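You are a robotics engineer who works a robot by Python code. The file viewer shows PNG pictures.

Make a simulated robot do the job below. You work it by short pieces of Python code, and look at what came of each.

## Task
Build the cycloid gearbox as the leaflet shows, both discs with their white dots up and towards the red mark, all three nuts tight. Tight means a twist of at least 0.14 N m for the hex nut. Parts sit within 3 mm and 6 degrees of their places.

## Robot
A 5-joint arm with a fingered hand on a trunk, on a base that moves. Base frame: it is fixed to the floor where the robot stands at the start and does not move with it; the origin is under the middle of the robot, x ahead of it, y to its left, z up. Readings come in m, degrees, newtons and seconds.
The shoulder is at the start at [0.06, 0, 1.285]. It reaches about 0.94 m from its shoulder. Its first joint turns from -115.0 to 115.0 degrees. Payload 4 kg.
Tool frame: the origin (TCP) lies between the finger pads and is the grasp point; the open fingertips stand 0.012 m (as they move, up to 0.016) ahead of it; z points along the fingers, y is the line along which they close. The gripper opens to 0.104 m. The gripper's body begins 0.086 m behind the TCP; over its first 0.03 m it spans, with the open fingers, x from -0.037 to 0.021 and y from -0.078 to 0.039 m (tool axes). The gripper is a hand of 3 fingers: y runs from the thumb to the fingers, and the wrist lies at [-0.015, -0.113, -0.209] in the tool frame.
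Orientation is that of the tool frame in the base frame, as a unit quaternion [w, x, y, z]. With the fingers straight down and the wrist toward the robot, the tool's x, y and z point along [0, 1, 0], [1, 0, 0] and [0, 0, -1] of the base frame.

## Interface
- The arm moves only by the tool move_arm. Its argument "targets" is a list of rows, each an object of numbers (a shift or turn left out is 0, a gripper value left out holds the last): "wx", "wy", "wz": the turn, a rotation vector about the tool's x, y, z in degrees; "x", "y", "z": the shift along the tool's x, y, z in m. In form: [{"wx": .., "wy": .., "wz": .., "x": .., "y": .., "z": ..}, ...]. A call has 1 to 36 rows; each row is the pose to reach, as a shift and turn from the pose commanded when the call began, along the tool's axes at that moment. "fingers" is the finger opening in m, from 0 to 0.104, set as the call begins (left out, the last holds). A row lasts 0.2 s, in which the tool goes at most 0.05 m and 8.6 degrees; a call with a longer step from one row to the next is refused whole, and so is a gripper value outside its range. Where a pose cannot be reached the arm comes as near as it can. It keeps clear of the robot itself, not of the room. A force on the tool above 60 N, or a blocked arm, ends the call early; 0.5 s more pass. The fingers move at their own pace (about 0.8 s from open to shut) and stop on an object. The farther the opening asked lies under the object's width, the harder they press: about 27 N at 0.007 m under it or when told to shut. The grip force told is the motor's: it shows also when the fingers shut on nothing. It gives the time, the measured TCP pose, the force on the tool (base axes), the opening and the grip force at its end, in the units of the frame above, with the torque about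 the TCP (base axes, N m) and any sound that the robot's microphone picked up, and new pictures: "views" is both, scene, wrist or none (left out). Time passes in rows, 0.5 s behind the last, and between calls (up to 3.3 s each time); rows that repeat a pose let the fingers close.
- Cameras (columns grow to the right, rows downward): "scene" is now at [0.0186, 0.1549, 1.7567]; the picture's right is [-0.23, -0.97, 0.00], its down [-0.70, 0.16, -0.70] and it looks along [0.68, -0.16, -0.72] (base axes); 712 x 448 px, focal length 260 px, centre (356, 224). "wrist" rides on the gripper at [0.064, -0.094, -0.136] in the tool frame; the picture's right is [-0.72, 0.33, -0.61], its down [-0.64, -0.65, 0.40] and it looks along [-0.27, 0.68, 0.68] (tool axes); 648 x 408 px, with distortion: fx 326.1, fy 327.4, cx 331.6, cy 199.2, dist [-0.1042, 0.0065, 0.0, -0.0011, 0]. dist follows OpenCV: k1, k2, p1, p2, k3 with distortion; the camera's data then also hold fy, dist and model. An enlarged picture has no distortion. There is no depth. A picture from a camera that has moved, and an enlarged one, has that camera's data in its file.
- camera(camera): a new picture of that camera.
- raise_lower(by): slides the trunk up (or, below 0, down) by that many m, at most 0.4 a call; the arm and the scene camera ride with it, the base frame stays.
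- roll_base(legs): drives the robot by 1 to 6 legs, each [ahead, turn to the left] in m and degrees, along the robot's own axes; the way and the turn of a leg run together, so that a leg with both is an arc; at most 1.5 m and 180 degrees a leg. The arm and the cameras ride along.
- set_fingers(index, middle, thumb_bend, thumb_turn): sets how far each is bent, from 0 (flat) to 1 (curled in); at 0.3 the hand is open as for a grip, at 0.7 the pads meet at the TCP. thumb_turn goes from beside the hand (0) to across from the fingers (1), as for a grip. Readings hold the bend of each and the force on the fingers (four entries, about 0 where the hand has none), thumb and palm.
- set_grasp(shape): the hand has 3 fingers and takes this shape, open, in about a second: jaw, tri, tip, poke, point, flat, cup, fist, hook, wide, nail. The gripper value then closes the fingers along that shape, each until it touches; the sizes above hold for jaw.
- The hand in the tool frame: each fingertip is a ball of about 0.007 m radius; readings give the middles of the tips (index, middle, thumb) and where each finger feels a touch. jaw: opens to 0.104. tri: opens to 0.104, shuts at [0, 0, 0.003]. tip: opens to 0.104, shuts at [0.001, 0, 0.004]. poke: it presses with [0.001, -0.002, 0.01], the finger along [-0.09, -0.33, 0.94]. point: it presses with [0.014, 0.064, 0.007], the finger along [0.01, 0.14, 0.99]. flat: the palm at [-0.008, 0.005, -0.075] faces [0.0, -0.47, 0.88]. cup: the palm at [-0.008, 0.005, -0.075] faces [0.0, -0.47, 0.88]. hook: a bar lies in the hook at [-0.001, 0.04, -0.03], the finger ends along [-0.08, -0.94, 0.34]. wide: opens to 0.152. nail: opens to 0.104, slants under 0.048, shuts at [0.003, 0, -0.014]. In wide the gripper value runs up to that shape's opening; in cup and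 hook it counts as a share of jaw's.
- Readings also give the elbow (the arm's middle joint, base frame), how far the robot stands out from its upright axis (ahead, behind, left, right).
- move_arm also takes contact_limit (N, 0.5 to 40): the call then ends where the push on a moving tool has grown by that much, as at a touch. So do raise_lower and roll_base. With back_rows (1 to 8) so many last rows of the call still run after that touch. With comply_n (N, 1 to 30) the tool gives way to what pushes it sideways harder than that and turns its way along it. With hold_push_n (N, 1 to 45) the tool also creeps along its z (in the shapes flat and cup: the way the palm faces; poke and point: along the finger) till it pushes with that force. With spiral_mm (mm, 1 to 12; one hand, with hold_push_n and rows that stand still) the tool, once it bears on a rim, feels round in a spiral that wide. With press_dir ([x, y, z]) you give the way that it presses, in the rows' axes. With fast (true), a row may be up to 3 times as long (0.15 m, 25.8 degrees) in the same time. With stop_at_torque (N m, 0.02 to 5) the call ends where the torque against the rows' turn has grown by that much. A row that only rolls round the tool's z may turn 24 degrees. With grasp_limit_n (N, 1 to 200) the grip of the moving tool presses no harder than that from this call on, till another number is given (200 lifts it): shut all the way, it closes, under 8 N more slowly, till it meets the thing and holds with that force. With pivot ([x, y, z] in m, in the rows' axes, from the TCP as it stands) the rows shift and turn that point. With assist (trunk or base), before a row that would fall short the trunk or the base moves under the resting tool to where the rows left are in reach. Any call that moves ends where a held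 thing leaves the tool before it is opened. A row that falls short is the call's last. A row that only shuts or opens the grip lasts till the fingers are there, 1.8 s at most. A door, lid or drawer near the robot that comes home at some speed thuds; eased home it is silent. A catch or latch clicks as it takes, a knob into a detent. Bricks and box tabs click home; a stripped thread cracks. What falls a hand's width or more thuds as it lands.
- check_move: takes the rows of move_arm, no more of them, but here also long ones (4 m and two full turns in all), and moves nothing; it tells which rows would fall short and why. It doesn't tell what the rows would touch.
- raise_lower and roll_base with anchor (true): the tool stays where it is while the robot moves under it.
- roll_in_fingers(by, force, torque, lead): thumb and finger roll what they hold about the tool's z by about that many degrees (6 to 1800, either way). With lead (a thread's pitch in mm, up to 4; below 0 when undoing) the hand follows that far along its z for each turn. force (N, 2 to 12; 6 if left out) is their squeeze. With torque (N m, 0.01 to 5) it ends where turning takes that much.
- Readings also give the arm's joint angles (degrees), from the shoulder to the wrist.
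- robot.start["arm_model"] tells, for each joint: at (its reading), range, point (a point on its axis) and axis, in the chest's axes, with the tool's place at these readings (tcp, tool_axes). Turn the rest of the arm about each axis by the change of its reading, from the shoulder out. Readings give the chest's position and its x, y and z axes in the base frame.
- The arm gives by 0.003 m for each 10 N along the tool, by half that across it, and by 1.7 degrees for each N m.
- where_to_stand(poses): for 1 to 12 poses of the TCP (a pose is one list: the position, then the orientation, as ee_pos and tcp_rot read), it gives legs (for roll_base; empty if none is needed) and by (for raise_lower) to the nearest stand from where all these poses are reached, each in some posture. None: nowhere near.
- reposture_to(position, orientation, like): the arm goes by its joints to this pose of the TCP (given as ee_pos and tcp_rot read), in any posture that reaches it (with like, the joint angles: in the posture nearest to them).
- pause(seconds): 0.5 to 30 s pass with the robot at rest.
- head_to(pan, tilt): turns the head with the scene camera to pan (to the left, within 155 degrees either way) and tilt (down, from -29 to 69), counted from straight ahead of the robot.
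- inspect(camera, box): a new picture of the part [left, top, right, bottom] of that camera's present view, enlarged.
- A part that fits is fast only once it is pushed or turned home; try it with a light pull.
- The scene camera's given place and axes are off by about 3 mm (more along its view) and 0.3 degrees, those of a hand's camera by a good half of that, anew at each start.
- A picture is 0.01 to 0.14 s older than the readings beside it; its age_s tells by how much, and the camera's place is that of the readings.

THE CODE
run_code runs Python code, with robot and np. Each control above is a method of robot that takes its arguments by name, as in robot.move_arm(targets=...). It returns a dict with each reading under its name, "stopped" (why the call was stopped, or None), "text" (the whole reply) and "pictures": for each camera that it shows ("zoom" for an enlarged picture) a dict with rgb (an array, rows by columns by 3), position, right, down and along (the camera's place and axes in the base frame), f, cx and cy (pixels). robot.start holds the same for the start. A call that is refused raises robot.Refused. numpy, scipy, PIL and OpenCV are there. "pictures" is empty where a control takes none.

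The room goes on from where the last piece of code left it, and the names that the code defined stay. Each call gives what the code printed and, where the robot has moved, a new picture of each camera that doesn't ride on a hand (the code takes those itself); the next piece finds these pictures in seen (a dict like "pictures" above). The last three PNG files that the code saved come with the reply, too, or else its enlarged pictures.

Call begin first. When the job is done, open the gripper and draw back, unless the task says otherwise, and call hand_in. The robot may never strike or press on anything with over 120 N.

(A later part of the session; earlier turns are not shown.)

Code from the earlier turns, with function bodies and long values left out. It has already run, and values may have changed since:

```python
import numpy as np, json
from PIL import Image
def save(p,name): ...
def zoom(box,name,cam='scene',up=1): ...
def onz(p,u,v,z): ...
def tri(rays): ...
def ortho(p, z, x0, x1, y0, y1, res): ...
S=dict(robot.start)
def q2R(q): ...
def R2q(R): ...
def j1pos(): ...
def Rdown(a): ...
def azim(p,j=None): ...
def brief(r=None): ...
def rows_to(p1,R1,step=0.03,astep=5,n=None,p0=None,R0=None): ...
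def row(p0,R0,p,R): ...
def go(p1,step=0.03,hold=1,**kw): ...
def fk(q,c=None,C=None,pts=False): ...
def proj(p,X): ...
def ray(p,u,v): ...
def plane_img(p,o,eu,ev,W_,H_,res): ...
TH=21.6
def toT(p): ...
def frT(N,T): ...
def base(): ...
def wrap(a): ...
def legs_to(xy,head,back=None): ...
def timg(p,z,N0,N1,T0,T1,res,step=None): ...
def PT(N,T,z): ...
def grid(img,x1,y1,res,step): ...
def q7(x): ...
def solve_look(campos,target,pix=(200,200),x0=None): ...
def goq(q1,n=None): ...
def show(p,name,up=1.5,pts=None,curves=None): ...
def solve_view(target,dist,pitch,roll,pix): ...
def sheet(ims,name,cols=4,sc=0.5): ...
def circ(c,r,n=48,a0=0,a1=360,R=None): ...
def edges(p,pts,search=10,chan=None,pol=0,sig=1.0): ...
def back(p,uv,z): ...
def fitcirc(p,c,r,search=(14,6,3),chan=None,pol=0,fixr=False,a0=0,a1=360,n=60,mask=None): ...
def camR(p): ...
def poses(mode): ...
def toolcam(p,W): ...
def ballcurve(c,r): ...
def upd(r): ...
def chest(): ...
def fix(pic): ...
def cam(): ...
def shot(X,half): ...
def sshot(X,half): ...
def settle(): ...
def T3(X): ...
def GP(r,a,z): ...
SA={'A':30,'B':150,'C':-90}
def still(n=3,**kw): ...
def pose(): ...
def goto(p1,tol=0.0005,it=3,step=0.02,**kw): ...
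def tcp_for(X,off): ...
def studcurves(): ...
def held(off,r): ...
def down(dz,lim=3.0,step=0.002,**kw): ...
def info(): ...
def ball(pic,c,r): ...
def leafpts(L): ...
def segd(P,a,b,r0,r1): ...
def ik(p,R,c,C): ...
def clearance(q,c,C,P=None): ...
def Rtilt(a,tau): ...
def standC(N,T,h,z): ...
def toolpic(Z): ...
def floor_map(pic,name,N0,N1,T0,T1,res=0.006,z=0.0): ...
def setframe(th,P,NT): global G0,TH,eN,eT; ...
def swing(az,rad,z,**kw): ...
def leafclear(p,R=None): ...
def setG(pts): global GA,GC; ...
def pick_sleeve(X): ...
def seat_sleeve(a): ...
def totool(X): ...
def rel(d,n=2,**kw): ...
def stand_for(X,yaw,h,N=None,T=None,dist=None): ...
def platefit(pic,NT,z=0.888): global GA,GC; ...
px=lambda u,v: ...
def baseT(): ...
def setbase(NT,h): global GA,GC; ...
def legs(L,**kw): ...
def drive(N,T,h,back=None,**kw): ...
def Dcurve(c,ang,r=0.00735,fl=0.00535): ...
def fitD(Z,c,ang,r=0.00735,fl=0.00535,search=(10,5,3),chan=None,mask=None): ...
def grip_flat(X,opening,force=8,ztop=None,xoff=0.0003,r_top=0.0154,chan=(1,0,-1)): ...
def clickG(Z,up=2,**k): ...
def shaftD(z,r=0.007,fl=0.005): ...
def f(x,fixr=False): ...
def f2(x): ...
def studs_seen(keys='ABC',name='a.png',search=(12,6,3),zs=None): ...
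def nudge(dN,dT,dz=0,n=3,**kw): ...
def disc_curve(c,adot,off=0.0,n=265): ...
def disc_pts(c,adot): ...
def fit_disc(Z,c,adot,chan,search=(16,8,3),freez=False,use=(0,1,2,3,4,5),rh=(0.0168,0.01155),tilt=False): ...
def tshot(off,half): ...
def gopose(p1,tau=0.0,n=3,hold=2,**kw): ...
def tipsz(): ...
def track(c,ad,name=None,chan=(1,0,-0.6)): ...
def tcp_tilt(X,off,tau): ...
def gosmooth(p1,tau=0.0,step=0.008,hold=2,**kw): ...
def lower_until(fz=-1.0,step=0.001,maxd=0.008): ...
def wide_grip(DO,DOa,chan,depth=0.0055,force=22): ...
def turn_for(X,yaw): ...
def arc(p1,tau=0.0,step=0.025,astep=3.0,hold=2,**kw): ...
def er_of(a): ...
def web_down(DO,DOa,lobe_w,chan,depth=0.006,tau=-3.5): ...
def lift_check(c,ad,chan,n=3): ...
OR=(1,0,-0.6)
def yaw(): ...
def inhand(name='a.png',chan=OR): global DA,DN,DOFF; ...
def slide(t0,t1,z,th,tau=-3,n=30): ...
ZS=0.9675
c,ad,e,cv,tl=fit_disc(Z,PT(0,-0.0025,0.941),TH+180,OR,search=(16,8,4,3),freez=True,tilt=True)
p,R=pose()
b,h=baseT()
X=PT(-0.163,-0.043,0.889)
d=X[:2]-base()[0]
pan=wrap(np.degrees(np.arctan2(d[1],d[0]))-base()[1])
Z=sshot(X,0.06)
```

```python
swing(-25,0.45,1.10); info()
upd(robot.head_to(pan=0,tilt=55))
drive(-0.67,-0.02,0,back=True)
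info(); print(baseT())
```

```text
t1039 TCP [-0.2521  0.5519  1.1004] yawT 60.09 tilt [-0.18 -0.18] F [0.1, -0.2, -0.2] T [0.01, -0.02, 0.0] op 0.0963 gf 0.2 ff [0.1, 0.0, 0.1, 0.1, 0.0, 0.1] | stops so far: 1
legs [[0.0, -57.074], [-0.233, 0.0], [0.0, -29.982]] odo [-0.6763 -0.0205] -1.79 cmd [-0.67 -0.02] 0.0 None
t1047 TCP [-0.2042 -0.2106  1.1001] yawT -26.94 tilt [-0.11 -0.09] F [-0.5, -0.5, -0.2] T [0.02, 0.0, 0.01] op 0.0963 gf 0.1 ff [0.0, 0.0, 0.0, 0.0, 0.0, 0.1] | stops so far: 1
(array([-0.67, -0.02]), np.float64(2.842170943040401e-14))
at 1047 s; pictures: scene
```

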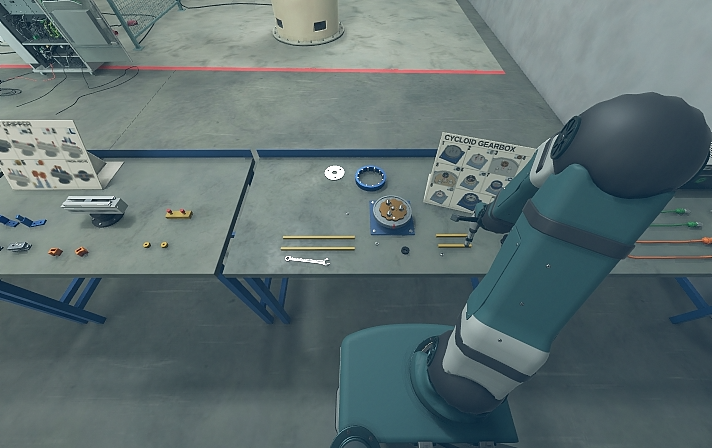

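```python
arc(PT(0.0,0.0,1.03)); settle(); info()
Z=shot(GP(0,0,0.96),0.06); show(Z,'a.png',up=2,pts=[GP(0.034,SA[k],ZS) for k in 'ABC'])
```

```text
t1054 TCP [ 3.0000e-04 -1.1000e-03  1.0286e+00] yawT 0.33 tilt [ 0.01 -0.13] F [0.8, -0.6, 0.1] T [-0.01, 0.03, -0.02] op 0.0963 gf 0.0 ff [0.0, 0.1, 0.0, 0.0, 0.0, 0.0] | stops so far: 1
at 1054 s; pictures: scene, a.png
```

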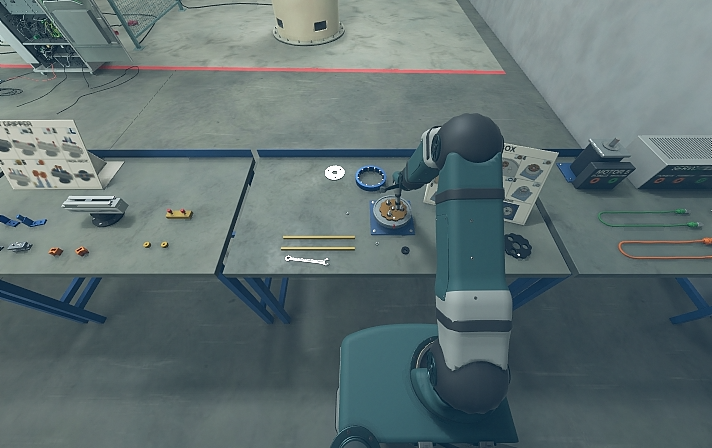

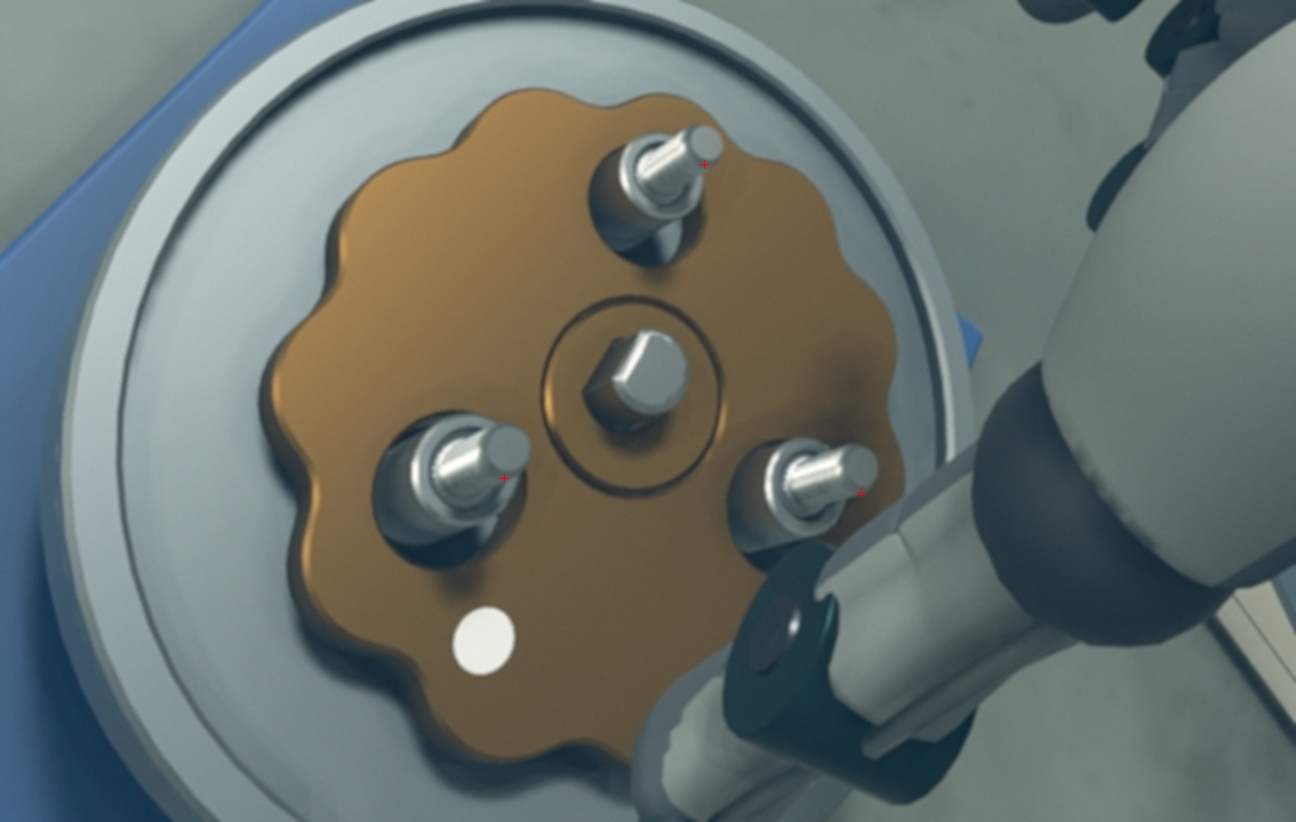

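```python
def clickG(Z,up=2,**k): setG({n:onz(Z,u[0]/up,u[1]/up,ZS) for n,u in k.items()})
clickG(Z,A=(703,144),B=(506,448),C=(858,467))
o=studs_seen(name='c.png'); setG(o)
arc(PT(-0.163,-0.043,1.0)); arc(PT(-0.163,-0.043,0.945)); settle(); info()
Z=shot(PT(-0.163,-0.043,0.889),0.03); show(Z,'a.png'); Image.fromarray(timg(Z,0.8895,-0.19,-0.135,-0.07,-0.015,0.0001,0.01)).save('b.png')
```

```text
shift mm [2.63 2.84] dth -0.12 scale 0.9910
A dN,dT mm [ 0.4  -0.49] res 0.075
B dN,dT mm [ 0.4  -0.29] res 0.095
C dN,dT mm [ 0.58 -0.5 ] res 0.075
shift mm [ 0.54 -0.33] dth -0.00 scale 1.0010
t1061 TCP [-0.1637 -0.0444  0.9442] yawT -4.50 tilt [-0.11 -0.17] F [0.1, 0.0, 0.1] T [-0.01, 0.01, -0.01] op 0.0963 gf 0.1 ff [0.1, 0.0, 0.0, 0.0, 0.0, 0.1] | stops so far: 1
at 1061 s; pictures: scene, c.png, a.png, b.png
```

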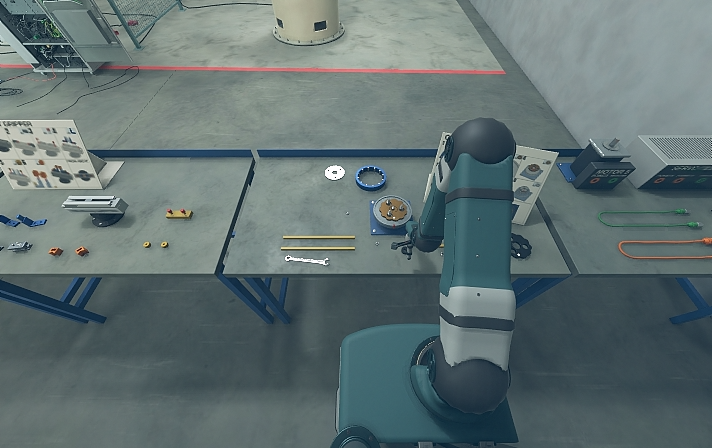

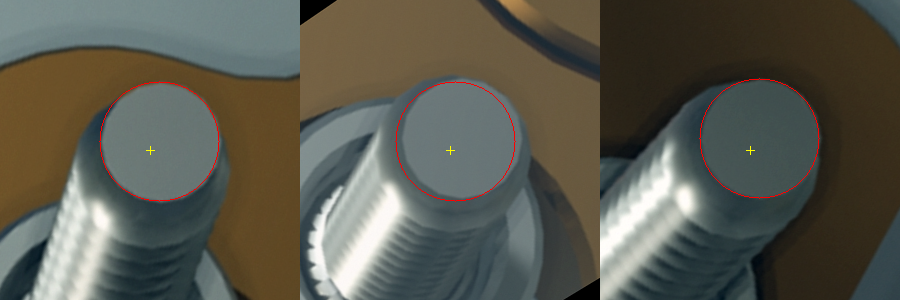

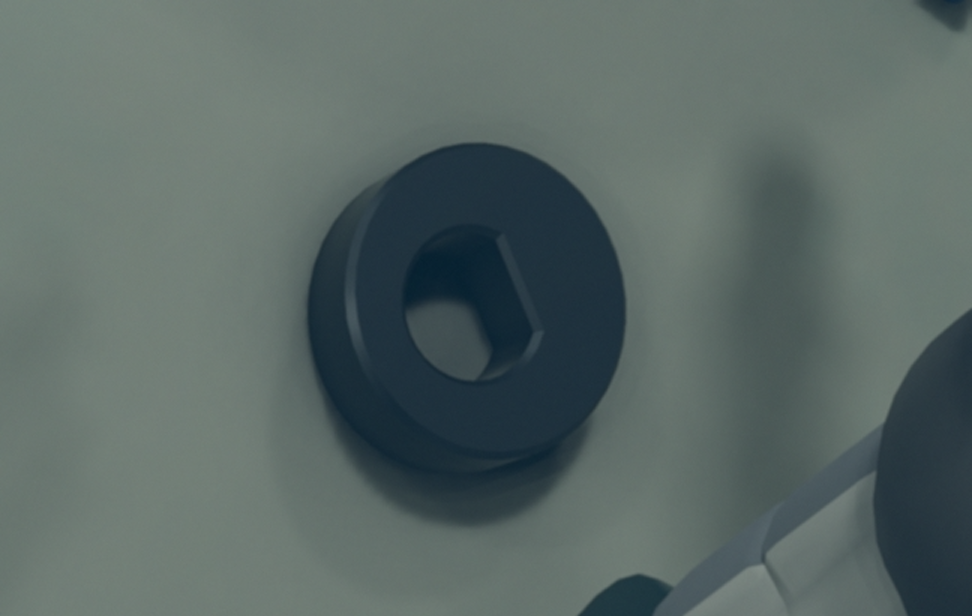

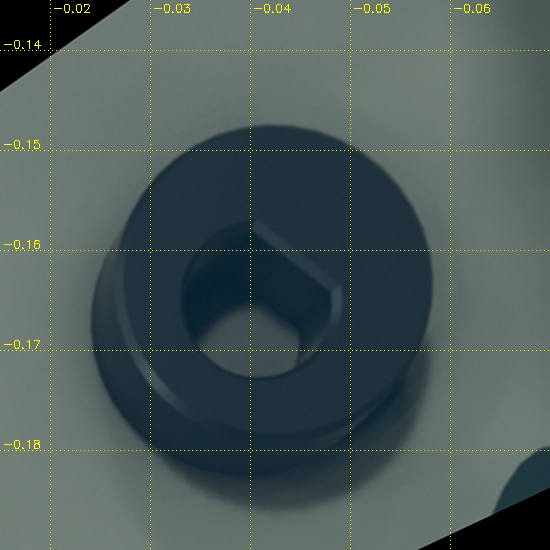

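```python
def camfit(X,ang,name='a.png',ecc=+1,search=(10,5,3)):
    Z=shot(X,0.03); 
    h0=np.array(X)-ecc*0.0025*er_of(ang)
    c=fitcirc(Z,X,0.0154,search=search,fixr=True)
    h,a,e,df=fitD(Z,c[0]-ecc*0.0025*er_of(ang),ang,r=0.008,fl=0.006,search=search)
    Z2=dict(Z); im=np.asarray(Z['rgb']).astype(float); Z2['rgb']=np.clip((im/255)**0.6*255*1.2,0,255)
    show(Z2,name,curves=[circ(c[0],0.0154),Dcurve(h,a,0.008,0.006)])
    print('cam',T3(c[0]),round(c[2],3),'hole',T3(h),'flat',round(wrap(a-TH),2),round(e,3),round(df,5),'ecc',(1000*np.linalg.norm(c[0]-h)).round(2),round(wrap(np.degrees(np.arctan2(*(c[0]-h)[1::-1]))-TH),1))
    return c[0],h,a
KC,KH,KA=camfit(PT(-0.163,-0.0425,0.8895),TH-38,'b.png')
ok=grip_flat(KC,0.042,chan=None); print(ok,tipsz(),S['fingertips'])
KC,KH,KA=camfit(KC,KA)
```

```text
cam [-0.1629 -0.0426  0.8895] 0.079 hole [-0.1647 -0.041   0.8895] flat -38.27 0.042 -9e-05 ecc 2.42 -40.9
t1067 TCP [-0.1643 -0.0433  0.9004] yawT -4.70 tilt [0.11 0.2 ] F [-0.4, 0.4, 0.1] T [-0.01, -0.01, 0.0] op 0.0412 gf 0.0 ff [0.0, 0.0, 0.1, 0.1, 0.1, 0.0] | stops so far: 1
in tool [0.0007 0.0004 0.0069] (np.float64(0.015893920016345122), 0.05296523812740178)
t1072 TCP [-0.1617 -0.0425  0.8925] yawT -4.34 tilt [-0.07  0.27] F [0.4, 0.1, 0.2] T [0.04, 0.0, 0.02] op 0.0417 gf 0.1 ff [0.6, 0.0, 0.1, 0.0, 0.2, 0.0] | stops so far: 1
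stopped in row 8: touch
True [0.8889, 0.939, 0.8903] [[-0.0007, 0.0278, 0.0038], [-0.009, -0.0049, -0.0465], [0.0003, -0.0292, 0.0021]]
cam [-0.1616 -0.0432  0.8895] 0.103 hole [-0.1634 -0.0416  0.8895] flat -38.18 0.035 8e-05 ecc 2.41 -39.9
at 1072 s; pictures: scene, b.png, a.png
```

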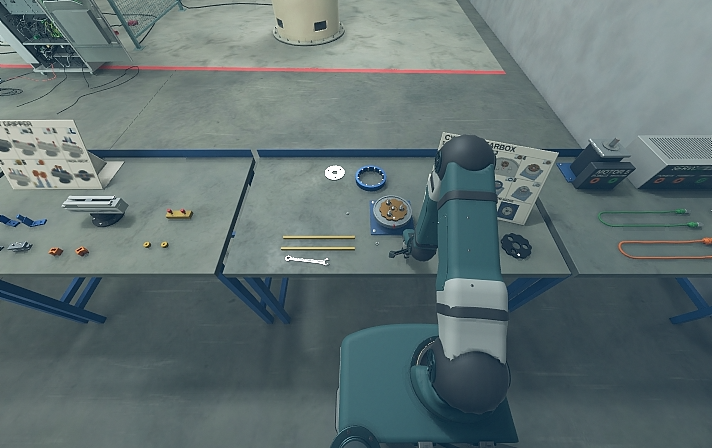

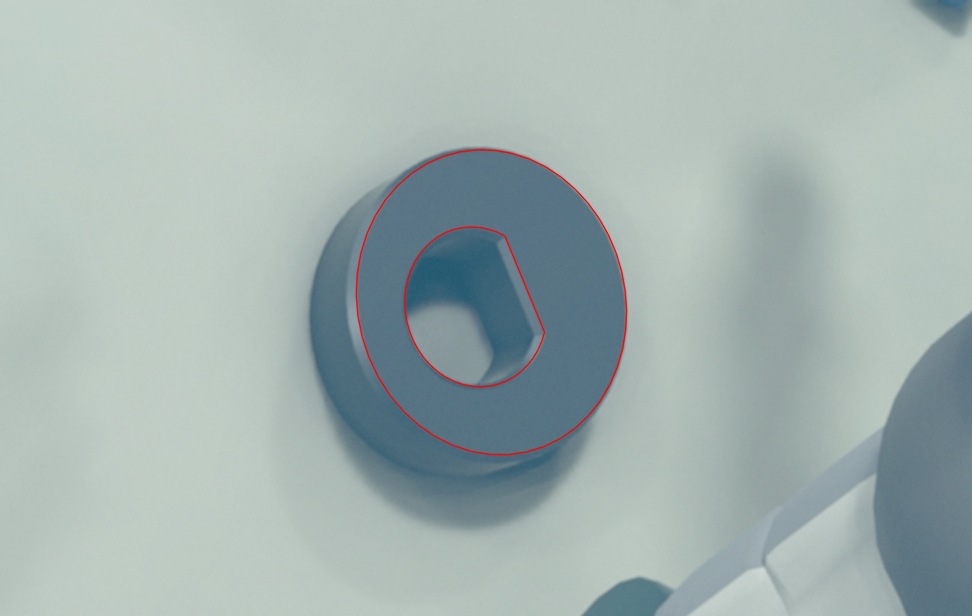

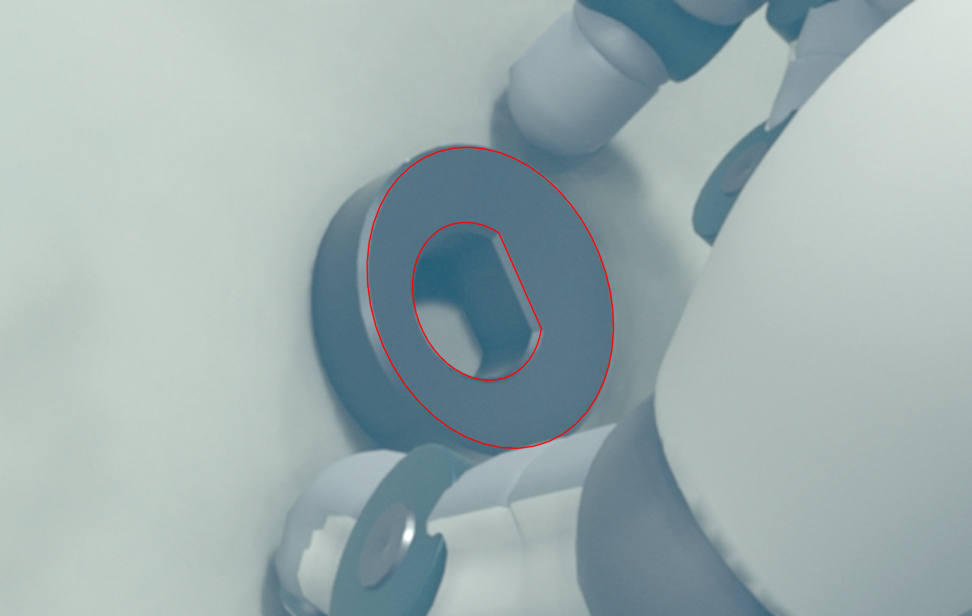

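```python
r=upd(robot.roll_in_fingers(by=-40,force=4)); print(r['text']); info()
Z=shot(KC,0.03); Z2=dict(Z); Z2['rgb']=np.clip((np.asarray(Z['rgb'])/255)**0.6*255*1.2,0,255); show(Z2,'a.png')
```

```text
clock: 1080.8
ee_pos: [-0.278, -0.3004, 0.8921]
tcp_rot: [0.002, 0.663, 0.748, 0.001]
wrist_force: [0.3, 0.6, -0.1]
mean force: [0.02, 0.11, 0.74]
torque: [-0.02, -0.02, 0.01]
opening: 0.036
grasp_force: 0.1
shape: tip
bend: [0.56, 0.93, 0.55, 1.0]
finger forces: [0.3, 0.1, 0.0, 0.0, 0.0, 0.0]
fingertips: [[-0.0005, 0.0238, 0.0041], [-0.0089, -0.0035, -0.0473], [-0.0008, -0.0282, 0.0035]]
touch: [[0.0028, 0.026, 0.0135], -, -]
joint angles: [4.7, 59.8, 0.0, 122.2, 0.0, -39.3, -0.2]
elbow: [-0.4179, -0.3302, 1.4566]
trunk travel left (down, up): [-0.831, 0.159]
robot x, y, heading: [-0.7844, -0.3814, 11.3]
stands out: [0.561, 0.286, 0.326, 0.326]
chest position: [-0.7833, -0.3814, 1.3181]
chest axes: [[0.9804, 0.1972, 0.0], [-0.1972, 0.9804, -0.0001], [0.0, 0.0001, 1.0]]
head pan, tilt: [0.0, 55.0]
stops so far: 1
fingers rolled: -40.0
strokes: 3
t1081 TCP [-0.1621 -0.0433  0.8922] yawT -4.35 tilt [-0.11  0.27] F [0.3, 0.6, -0.1] T [-0.02, -0.02, 0.01] op 0.036 gf 0.1 ff [0.3, 0.1, 0.0, 0.0, 0.0, 0.0] | stops so far: 1
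fingers rolled: -40.0
strokes: 3
at 1081 s; pictures: scene, a.png
```

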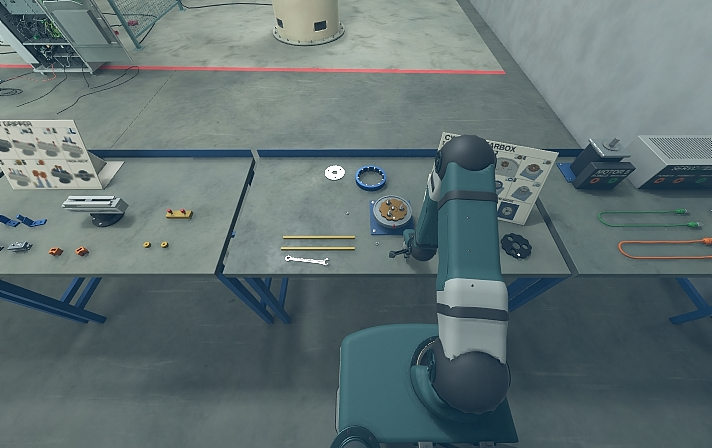

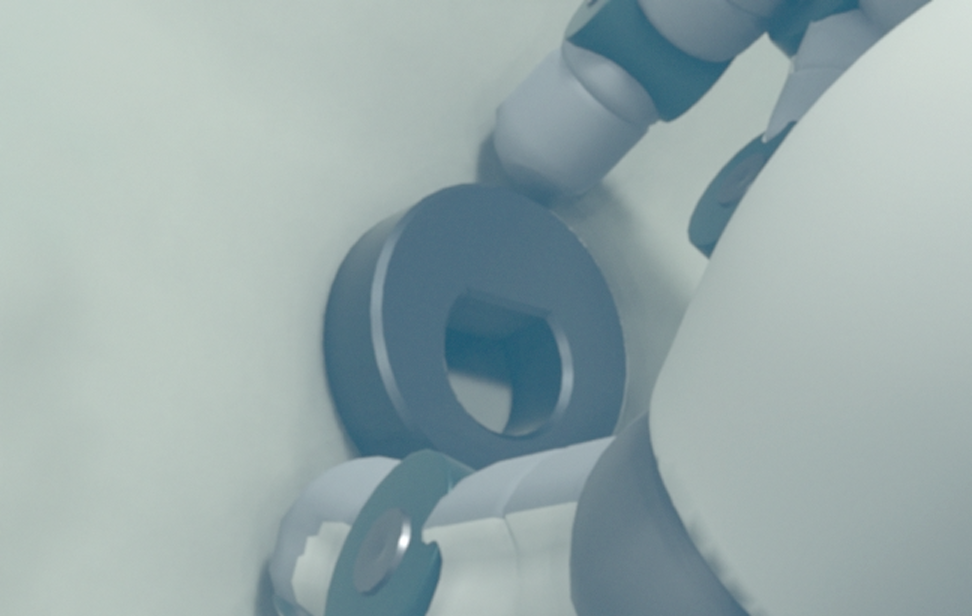

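```python
def camfind(X,name='a.png',arange=np.arange(0,360,6),se=(25,10,4)):
    Z=shot(X,0.03); c=fitcirc(Z,X,0.0154,search=se,fixr=True)[0]; best=None
    for a in arange:
        cv=Dcurve(c-0.0025*er_of(a),a,0.008,0.006); cv=np.vstack([cv[:-1],cv[-2]+(cv[-1]-cv[-2])*np.linspace(0.05,0.95,14)[:,None]])
        uv,w=edges(Z,cv,3); s=np.sqrt(np.maximum(w,0)).mean()
        if best is None or s>best[0]: best=(s,a)
    return camfit(c,best[1],name,search=(6,4,3))
KC,KH,KA=camfind(KC-0.003*er_of(TH)+[0,0,0.001],'b.png')
t=totool(KC); print(t); rel([t[0],t[1]+0.0008,0],3); info()
need=85.0-wrap(KA-TH); print('need',need)
r=upd(robot.roll_in_fingers(by=-float(need*0.7),force=4)); info()
KC,KH,KA=camfind(KC,'a.png'); print(totool(KC))
```

```text
cam [-0.164  -0.0459  0.8905] 0.325 hole [-0.1661 -0.047   0.8905] flat 18.85 0.04 -7e-05 ecc 2.32 28.4
[-0.00279712 -0.00172878  0.00171118]
t1082 TCP [-0.1628 -0.0452  0.8919] yawT -4.43 tilt [-0.22  0.3 ] F [0.0, -0.8, 0.3] T [-0.02, -0.01, 0.0] op 0.0375 gf 0.1 ff [0.2, 0.0, 0.1, 0.0, 0.1, 0.0] | stops so far: 1
need 66.14689163645966
t1090 TCP [-0.1629 -0.0452  0.8919] yawT -4.43 tilt [-0.22  0.29] F [0.4, 0.5, 1.2] T [0.0, 0.0, 0.01] op 0.035 gf 0.1 ff [0.4, 0.1, 0.0, 0.0, 0.2, 0.0] | stops so far: 1
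fingers rolled: -46.0
strokes: 3
cam [-0.1631 -0.0446  0.8905] 0.271 hole [-0.1632 -0.0425  0.8905] flat -92.66 0.171 -0.0006 ecc 2.16 -86.7
[ 0.00053326 -0.00019819  0.00135573]
at 1090 s; pictures: scene, b.png, a.png
```

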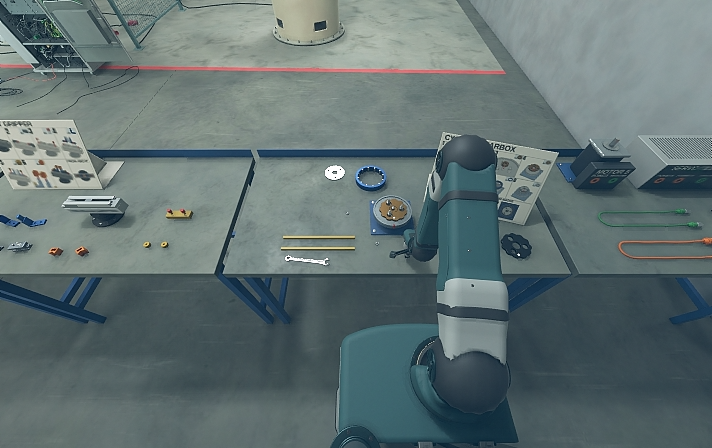

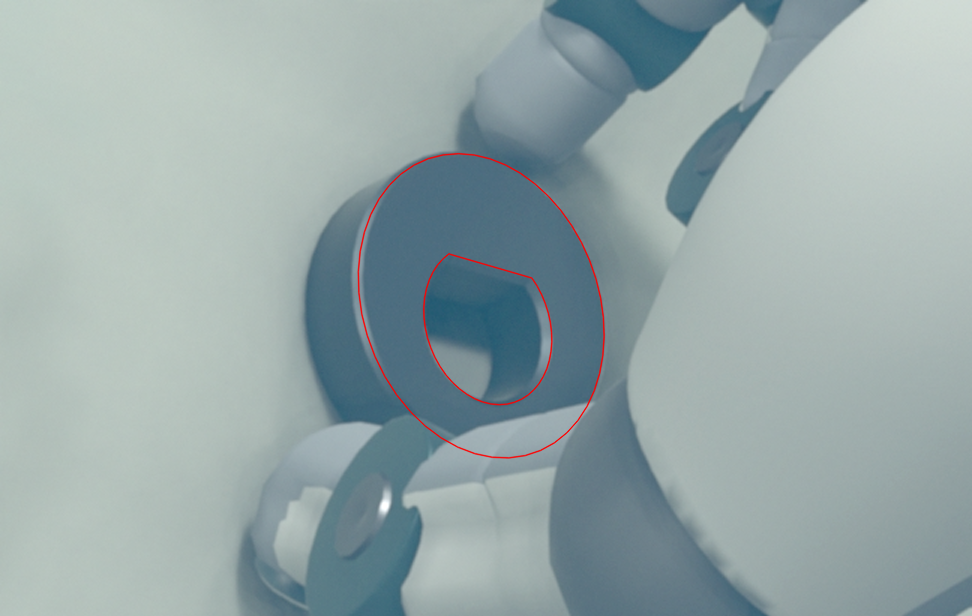

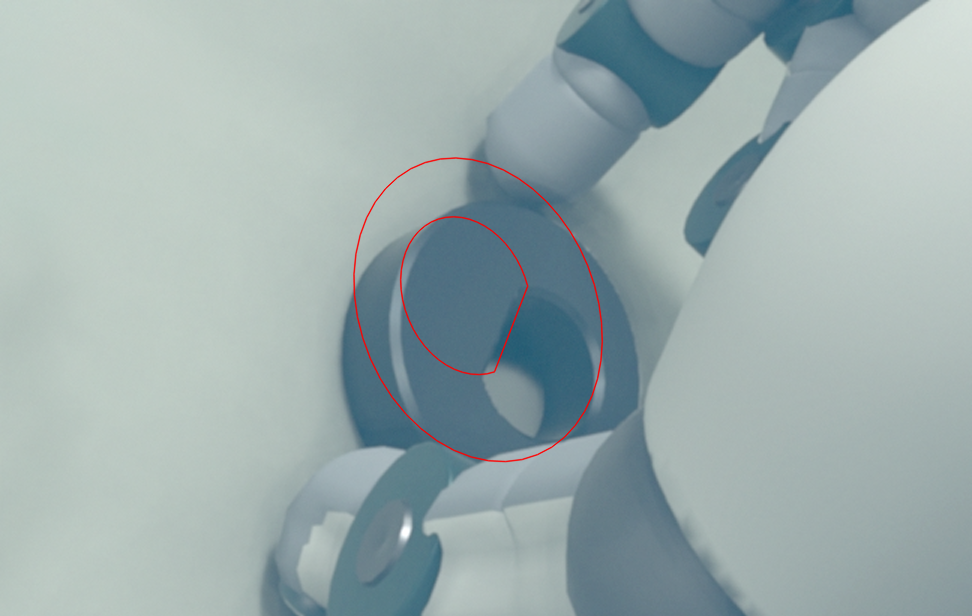

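```python
p,R=pose(); rel(R.T@[0,0,0.002],2); still(3,fingers=0.046); p,R=pose(); go(p+[0,0,0.03],step=0.01); go(PT(-0.15,-0.07,0.935),hold=2); settle(); info()
Z=shot(PT(-0.165,-0.049,0.89),0.03); im=timg(Z,0.890,-0.19,-0.14,-0.075,-0.025,0.00008,0.01); Image.fromarray(np.clip((im/255)**0.6*255*1.3,0,255).astype(np.uint8)).save('b.png')
KC,KH,KA=camfind(PT(-0.165,-0.049,0.890),'a.png',arange=TH+np.arange(50,130,4))
```

```text
t1095 TCP [-0.1502 -0.0692  0.9342] yawT -7.49 tilt [-0.  -0.2] F [0.5, 0.8, -0.3] T [-0.01, 0.04, 0.01] op 0.045 gf 0.1 ff [0.1, 0.0, 0.1, 0.1, 0.0, 0.0] | stops so far: 1
cam [-0.1649 -0.0518  0.89  ] 0.07 hole [-0.1651 -0.0534  0.89  ] flat 85.78 0.131 -0.00058 ecc 1.6 83.5
at 1095 s; pictures: scene, b.png, a.png
```

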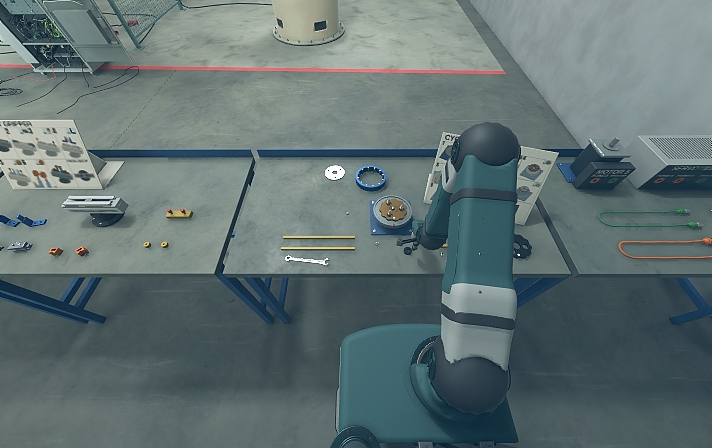

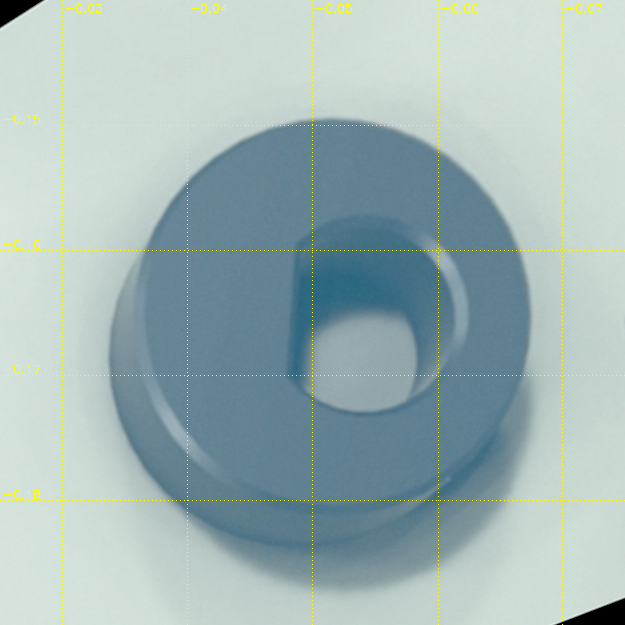

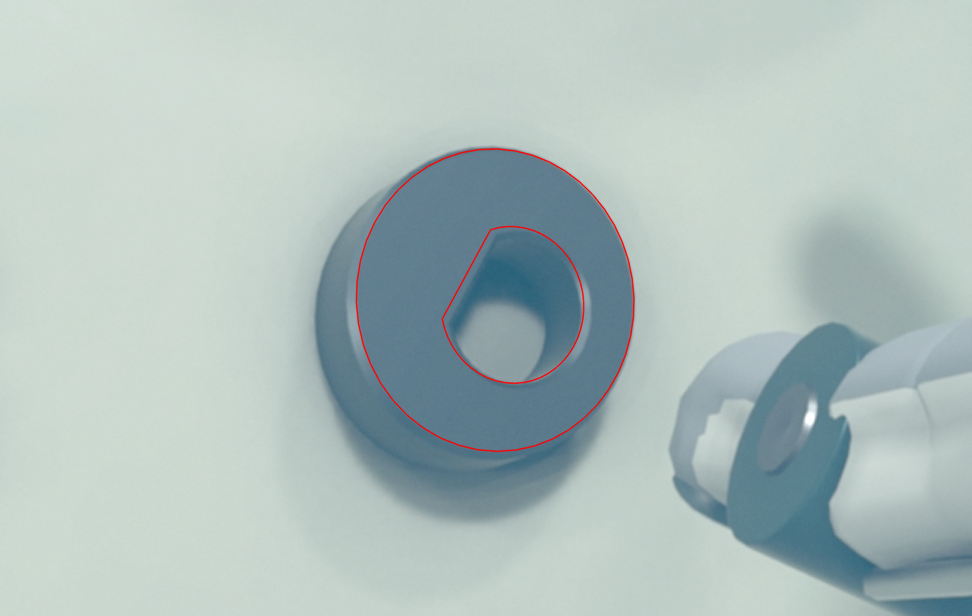

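```python
ok=grip_flat(KC,0.042,chan=None); print(ok,tipsz())
r=still(8,fingers=0.0,grasp_limit_n=9); info(); print(S['fingertips'],S.get('touch'))
p,R=pose(); u=R.T@[0,0,1.0]
r=upd(robot.move_arm(targets=[dict(zip('xyz',map(float,u*d))) for d in (0.001,0.003,0.006,0.012,0.02,0.03,0.04,0.04,0.04)])); info(); print(S['fingertips'],S.get('touch'))
p,R=pose(); KC,KH,KA=camfind(p+R@np.array([0,0,0.0025]),'a.png',arange=TH+np.arange(60,120,4),se=(12,6,3)); print(totool(KC),totool(KH),wrap(KA-yaw()))
```

```text
t1098 TCP [-0.1639 -0.0528  0.9001] yawT -5.80 tilt [ 0.02 -0.11] F [0.6, 0.0, 0.2] T [-0.03, -0.01, -0.01] op 0.0424 gf 0.0 ff [0.0, 0.0, 0.1, 0.0, 0.0, 0.1] | stops so far: 1
in tool [0.0008 0.0005 0.0073] (np.float64(0.015879543407713016), 0.044308647387546196)
t1103 TCP [-0.1644 -0.0509  0.8922] yawT -5.35 tilt [-0.11 -0.1 ] F [0.1, 0.4, 0.6] T [0.02, -0.03, 0.0] op 0.0424 gf 0.1 ff [0.7, 0.0, 0.0, 0.0, 0.1, 0.0] | stops so far: 1
stopped in row 8: touch
True [0.8876, 0.9394, 0.8891]
t1105 TCP [-0.1643 -0.0509  0.8922] yawT -5.35 tilt [-0.11 -0.1 ] F [-0.6, 0.4, 0.5] T [0.03, -0.03, 0.0] op 0.0274 gf 8.9 ff [8.4, 0.1, 0.0, 0.1, 7.7, 0.1] | stops so far: 1
[[-0.0004, 0.0203, 0.0035], [-0.0082, -0.0018, -0.0581], [0.0005, -0.0217, 0.0031]] [[-0.0005, 0.016, 0.005], None, [0.0002, -0.0159, 0.0029]]
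t1107 TCP [-0.1644 -0.0516  0.9323] yawT -5.35 tilt [-0.11 -0.18] F [-0.6, 0.1, -0.6] T [0.02, 0.0, -0.02] op 0.0273 gf 9.4 ff [7.5, 0.1, 0.1, 0.1, 7.5, 0.0] | stops so far: 1
[[-0.0004, 0.0203, 0.0035], [-0.0082, -0.0018, -0.0581], [0.0005, -0.0217, 0.0031]] [[0.0, 0.0153, 0.0044], None, [-0.0006, -0.0163, 0.0022]]
cam [-0.1643 -0.0517  0.9298] 0.102 hole [-0.1644 -0.0537  0.9298] flat 87.11 0.05 -0.0004 ecc 1.96 86.3
[-1.17521382e-04  6.68886634e-05  2.50000864e-03] [-0.00207539  0.00012241  0.00250345] 92.45220293943095
at 1107 s; pictures: scene, a.png
```

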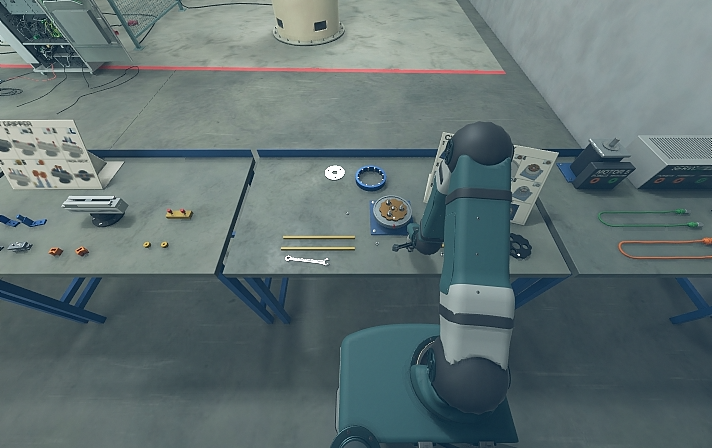

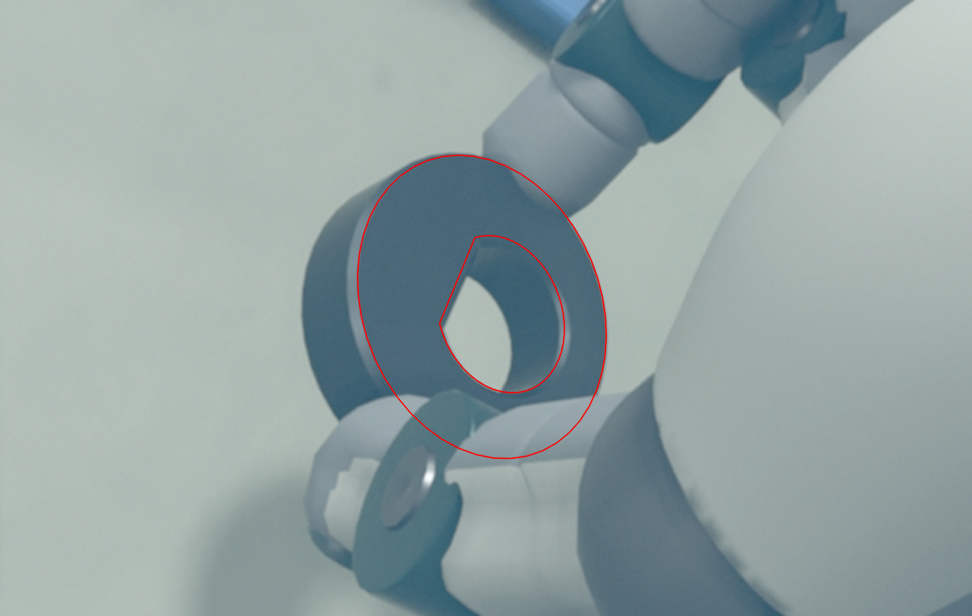

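```python
HOFF=np.array([-0.0026,0.0001,0.0115])
p,R=pose(); go(np.r_[p[:2],1.0],step=0.015); g=tcp_for(PT(0,0,0.985),HOFF); arc(g,step=0.015); goto(g); settle(); info()
o=studs_seen(name='c.png',keys='AB')
p,R=pose(); KC,KH,KA=camfit(p+R@np.array([0,0,0.0025]),yaw()+92,'a.png',search=(8,4,3)); print(totool(KC),totool(KH),wrap(KA-yaw()))
Z=shot(PT(0,0,0.95),0.015); h,a,e,df=fitD(Z,PT(0,0,0.9505),TH+90,r=0.0064,fl=0.0044,search=(12,6,3)); print('shaft',T3(h),wrap(a-TH),e,df); show(Z,'b.png',curves=[Dcurve(h,a,0.0064,0.0044)])
```

```text
t1113 TCP [3.000e-04 2.700e-03 9.969e-01] yawT 1.28 tilt [-0.17 -0.06] F [0.1, -0.4, -0.8] T [0.0, 0.01, -0.04] op 0.0275 gf 8.5 ff [7.8, 0.0, 0.0, 0.1, 7.8, 0.0] | stops so far: 1
A dN,dT mm [0.75 0.18] res 0.055
B dN,dT mm [0.58 0.11] res 0.055
cam [-2.000e-04  3.800e-03  9.944e-01] 0.302 hole [3.000e-04 1.100e-03 9.944e-01] flat 95.22 0.07 -0.00045 ecc 2.8 100.5
[ 0.00115617 -0.00045957  0.00249714] [-1.60710324e-03 -1.14038374e-05  2.50471539e-03] 93.93978311187595
shaft [-2.000e-04  1.000e-04  9.505e-01] 91.65319892414408 0.05857657858233728 0.00023875945195964504
at 1113 s; pictures: scene, c.png, a.png, b.png
```

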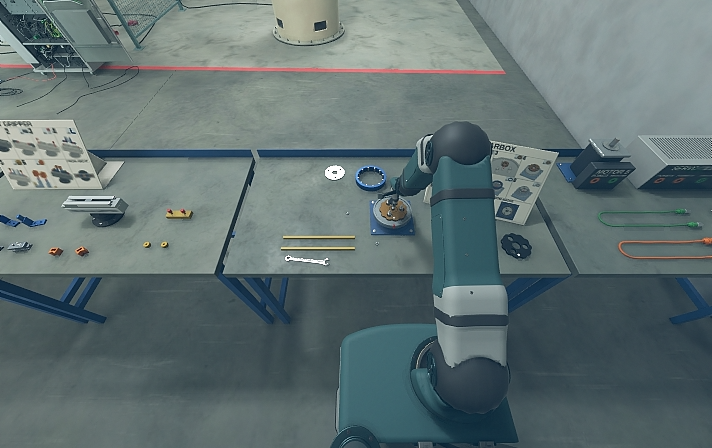

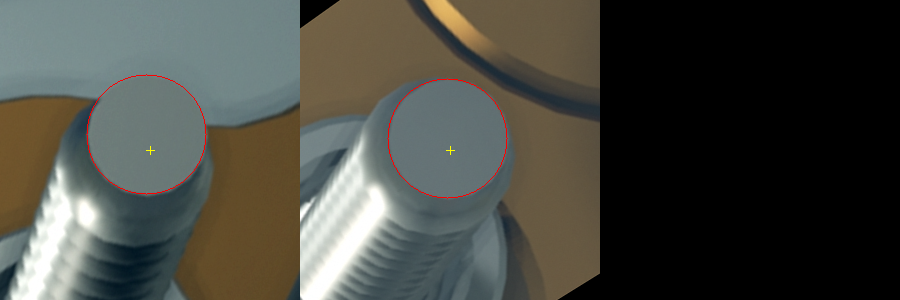

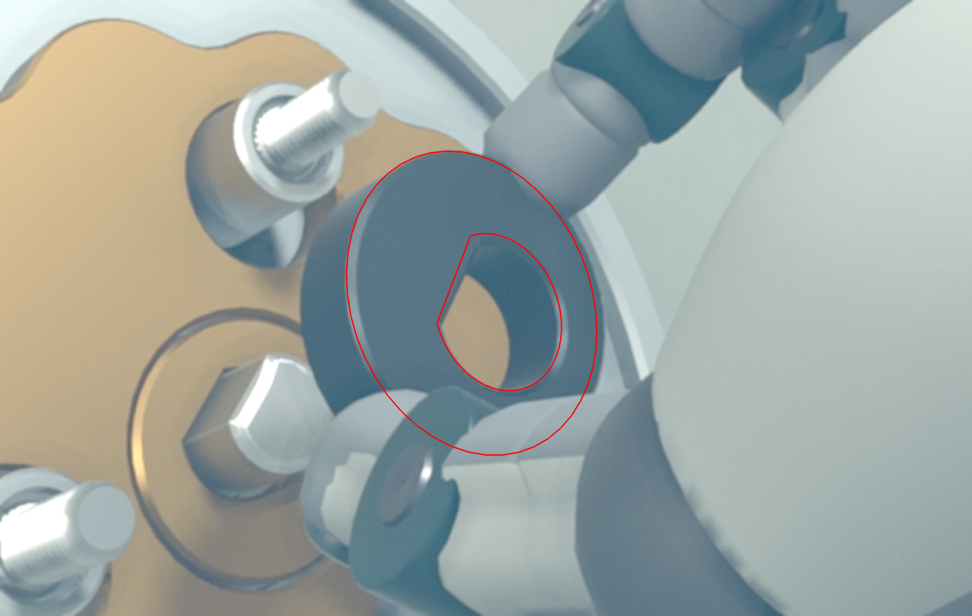

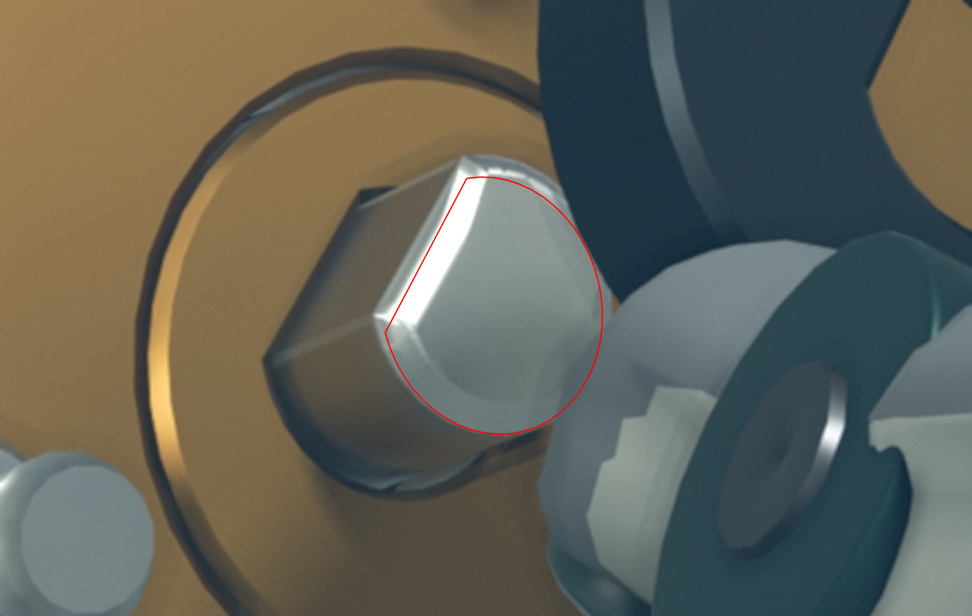

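```python
g=tcp_for(PT(0.0004,0.0001,0.968),HOFF); goto(g); info()
r=down(0.014,lim=2.0,step=0.002); info()
if not r['stopped']:
    p,R=pose(); h=p+R@HOFF; print('hole',T3(h)); t=toT(h)
    Z=shot(PT(0,0,0.955),0.03); show(Z,'a.png')
```

```text
t1116 TCP [7.000e-04 3.500e-03 9.796e-01] yawT 0.94 tilt [ 0.08 -0.22] F [0.3, 0.5, -0.9] T [-0.01, -0.01, 0.0] op 0.0281 gf 9.2 ff [7.7, 0.0, 0.0, 0.0, 7.6, 0.1] | stops so far: 1
t1118 TCP [-7.000e-04  3.500e-03  9.654e-01] yawT 0.93 tilt [ 0.12 -0.22] F [-0.1, 0.8, -0.5] T [0.02, -0.01, 0.02] op 0.0275 gf 9.3 ff [7.8, 0.0, 0.1, 0.0, 8.0, 0.1] | stops so far: 1
hole [-6.000e-04  9.000e-04  9.539e-01]
at 1118 s; pictures: scene, a.png
```

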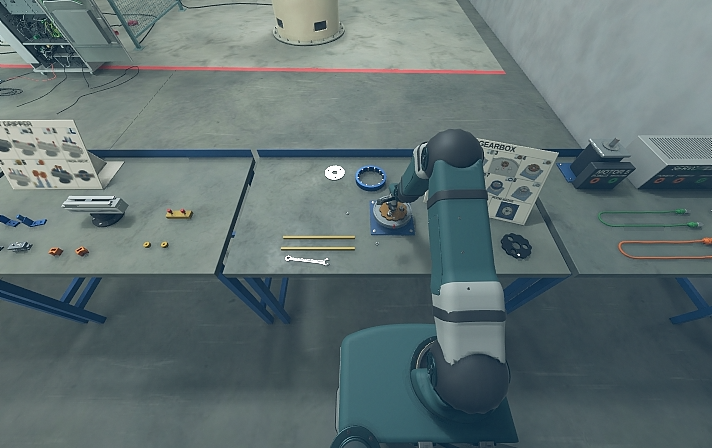

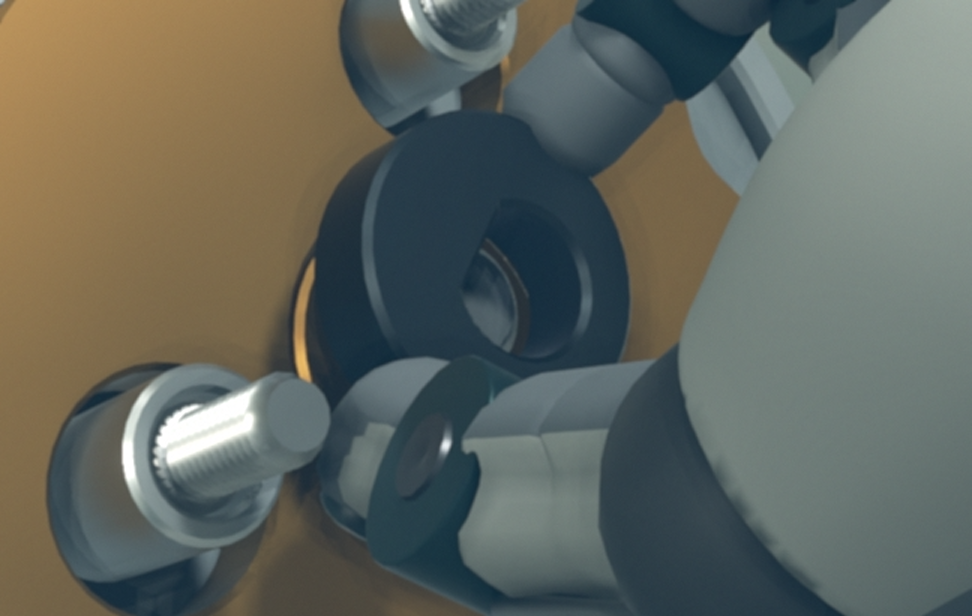

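```python
def align(off,NT,tol=0.0003,it=3):
    for k in range(it):
        p,R=pose(); e=np.array(NT)-toT(p+R@np.array(off))
        if np.linalg.norm(e)<tol: break
        nudge(e[0],e[1],0,n=4)
    p,R=pose(); print('aligned',T3(p+R@np.array(off)))
align(HOFF,(0.0003,0.0001))
r=down(0.016,lim=2.5,step=0.001); info(); p,R=pose(); print('hole',T3(p+R@HOFF))
Z=shot(PT(0,0,0.95),0.03); show(Z,'a.png')
```

```text
aligned [9.000e-04 4.000e-04 9.537e-01]
t1124 TCP [4.000e-04 4.100e-03 9.519e-01] yawT 0.94 tilt [ 0.08 -0.22] F [0.2, 0.9, 1.2] T [-0.01, -0.02, 0.04] op 0.0277 gf 9.0 ff [7.9, 0.0, 0.1, 0.0, 7.2, 0.1] | stops so far: 1
stopped in row 16: touch
hole [5.000e-04 1.600e-03 9.404e-01]
at 1124 s; pictures: scene, a.png
```

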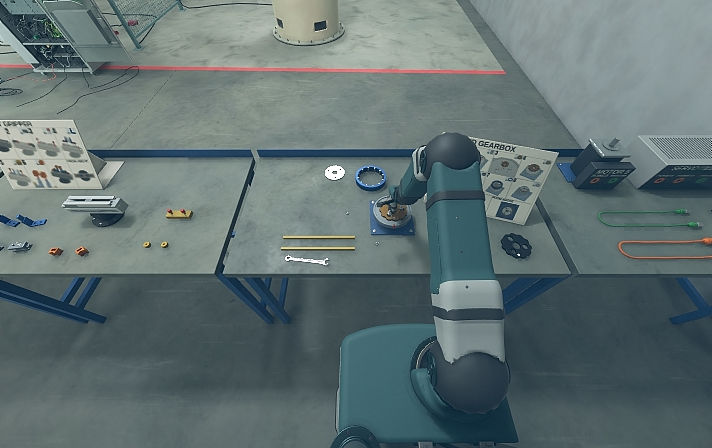

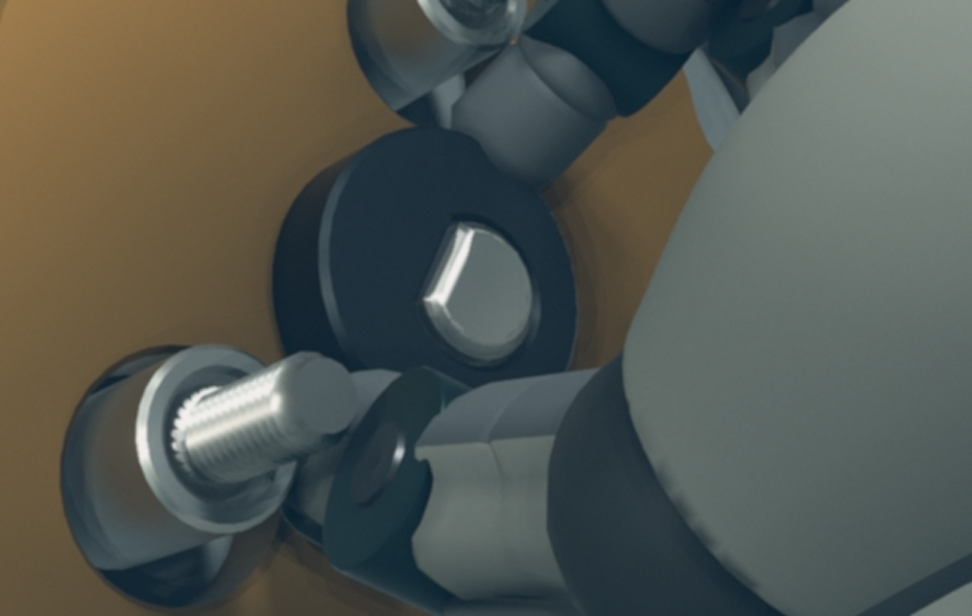

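```python
nudge(0,-0.001,0.0005); still(5,fingers=0.036); info()
r=down(-0.03,lim=3,step=0.003); info()
go(PT(0,0,1.02),hold=2,fingers=0.09); settle()
KC,KH,KA=camfit(PT(0,0.0025,0.9495),TH+90,'a.png',search=(8,4,3))
Z=shot(PT(0,-0.0025,0.94),0.07); c,ad,e,cv,tl=fit_disc(Z,PT(0,-0.0025,0.941),TH+180,OR,search=(16,8,4,3),freez=True,tilt=True,use=(1,2,3,4,5)); print(T3(c),wrap(ad-TH),e,tl); show(Z,'b.png')
```

```text
t1127 TCP [6.000e-04 2.700e-03 9.522e-01] yawT 0.92 tilt [-0.02 -0.22] F [-0.5, 1.1, 0.4] T [-0.03, 0.0, 0.01] op 0.0336 gf 0.1 ff [0.1, 0.1, 0.0, 0.0, 0.0, 0.0] | stops so far: 1
t1129 TCP [3.000e-04 1.400e-03 9.813e-01] yawT 0.85 tilt [-0.01 -0.23] F [-0.2, -0.1, 0.0] T [-0.01, -0.03, 0.01] op 0.0363 gf 0.1 ff [0.0, 0.0, 0.1, 0.0, 0.0, 0.0] | stops so far: 1
cam [0.0012 0.0029 0.9495] 0.065 hole [5.000e-04 2.100e-03 9.495e-01] flat 91.62 0.26 -0.00013 ecc 1.08 48.6
[ 5.000e-04 -1.900e-03  9.403e-01] 178.67505517139568 0.47571372614319385 [-0.4374458   0.20501417]
at 1131 s; pictures: scene, a.png, b.png
```

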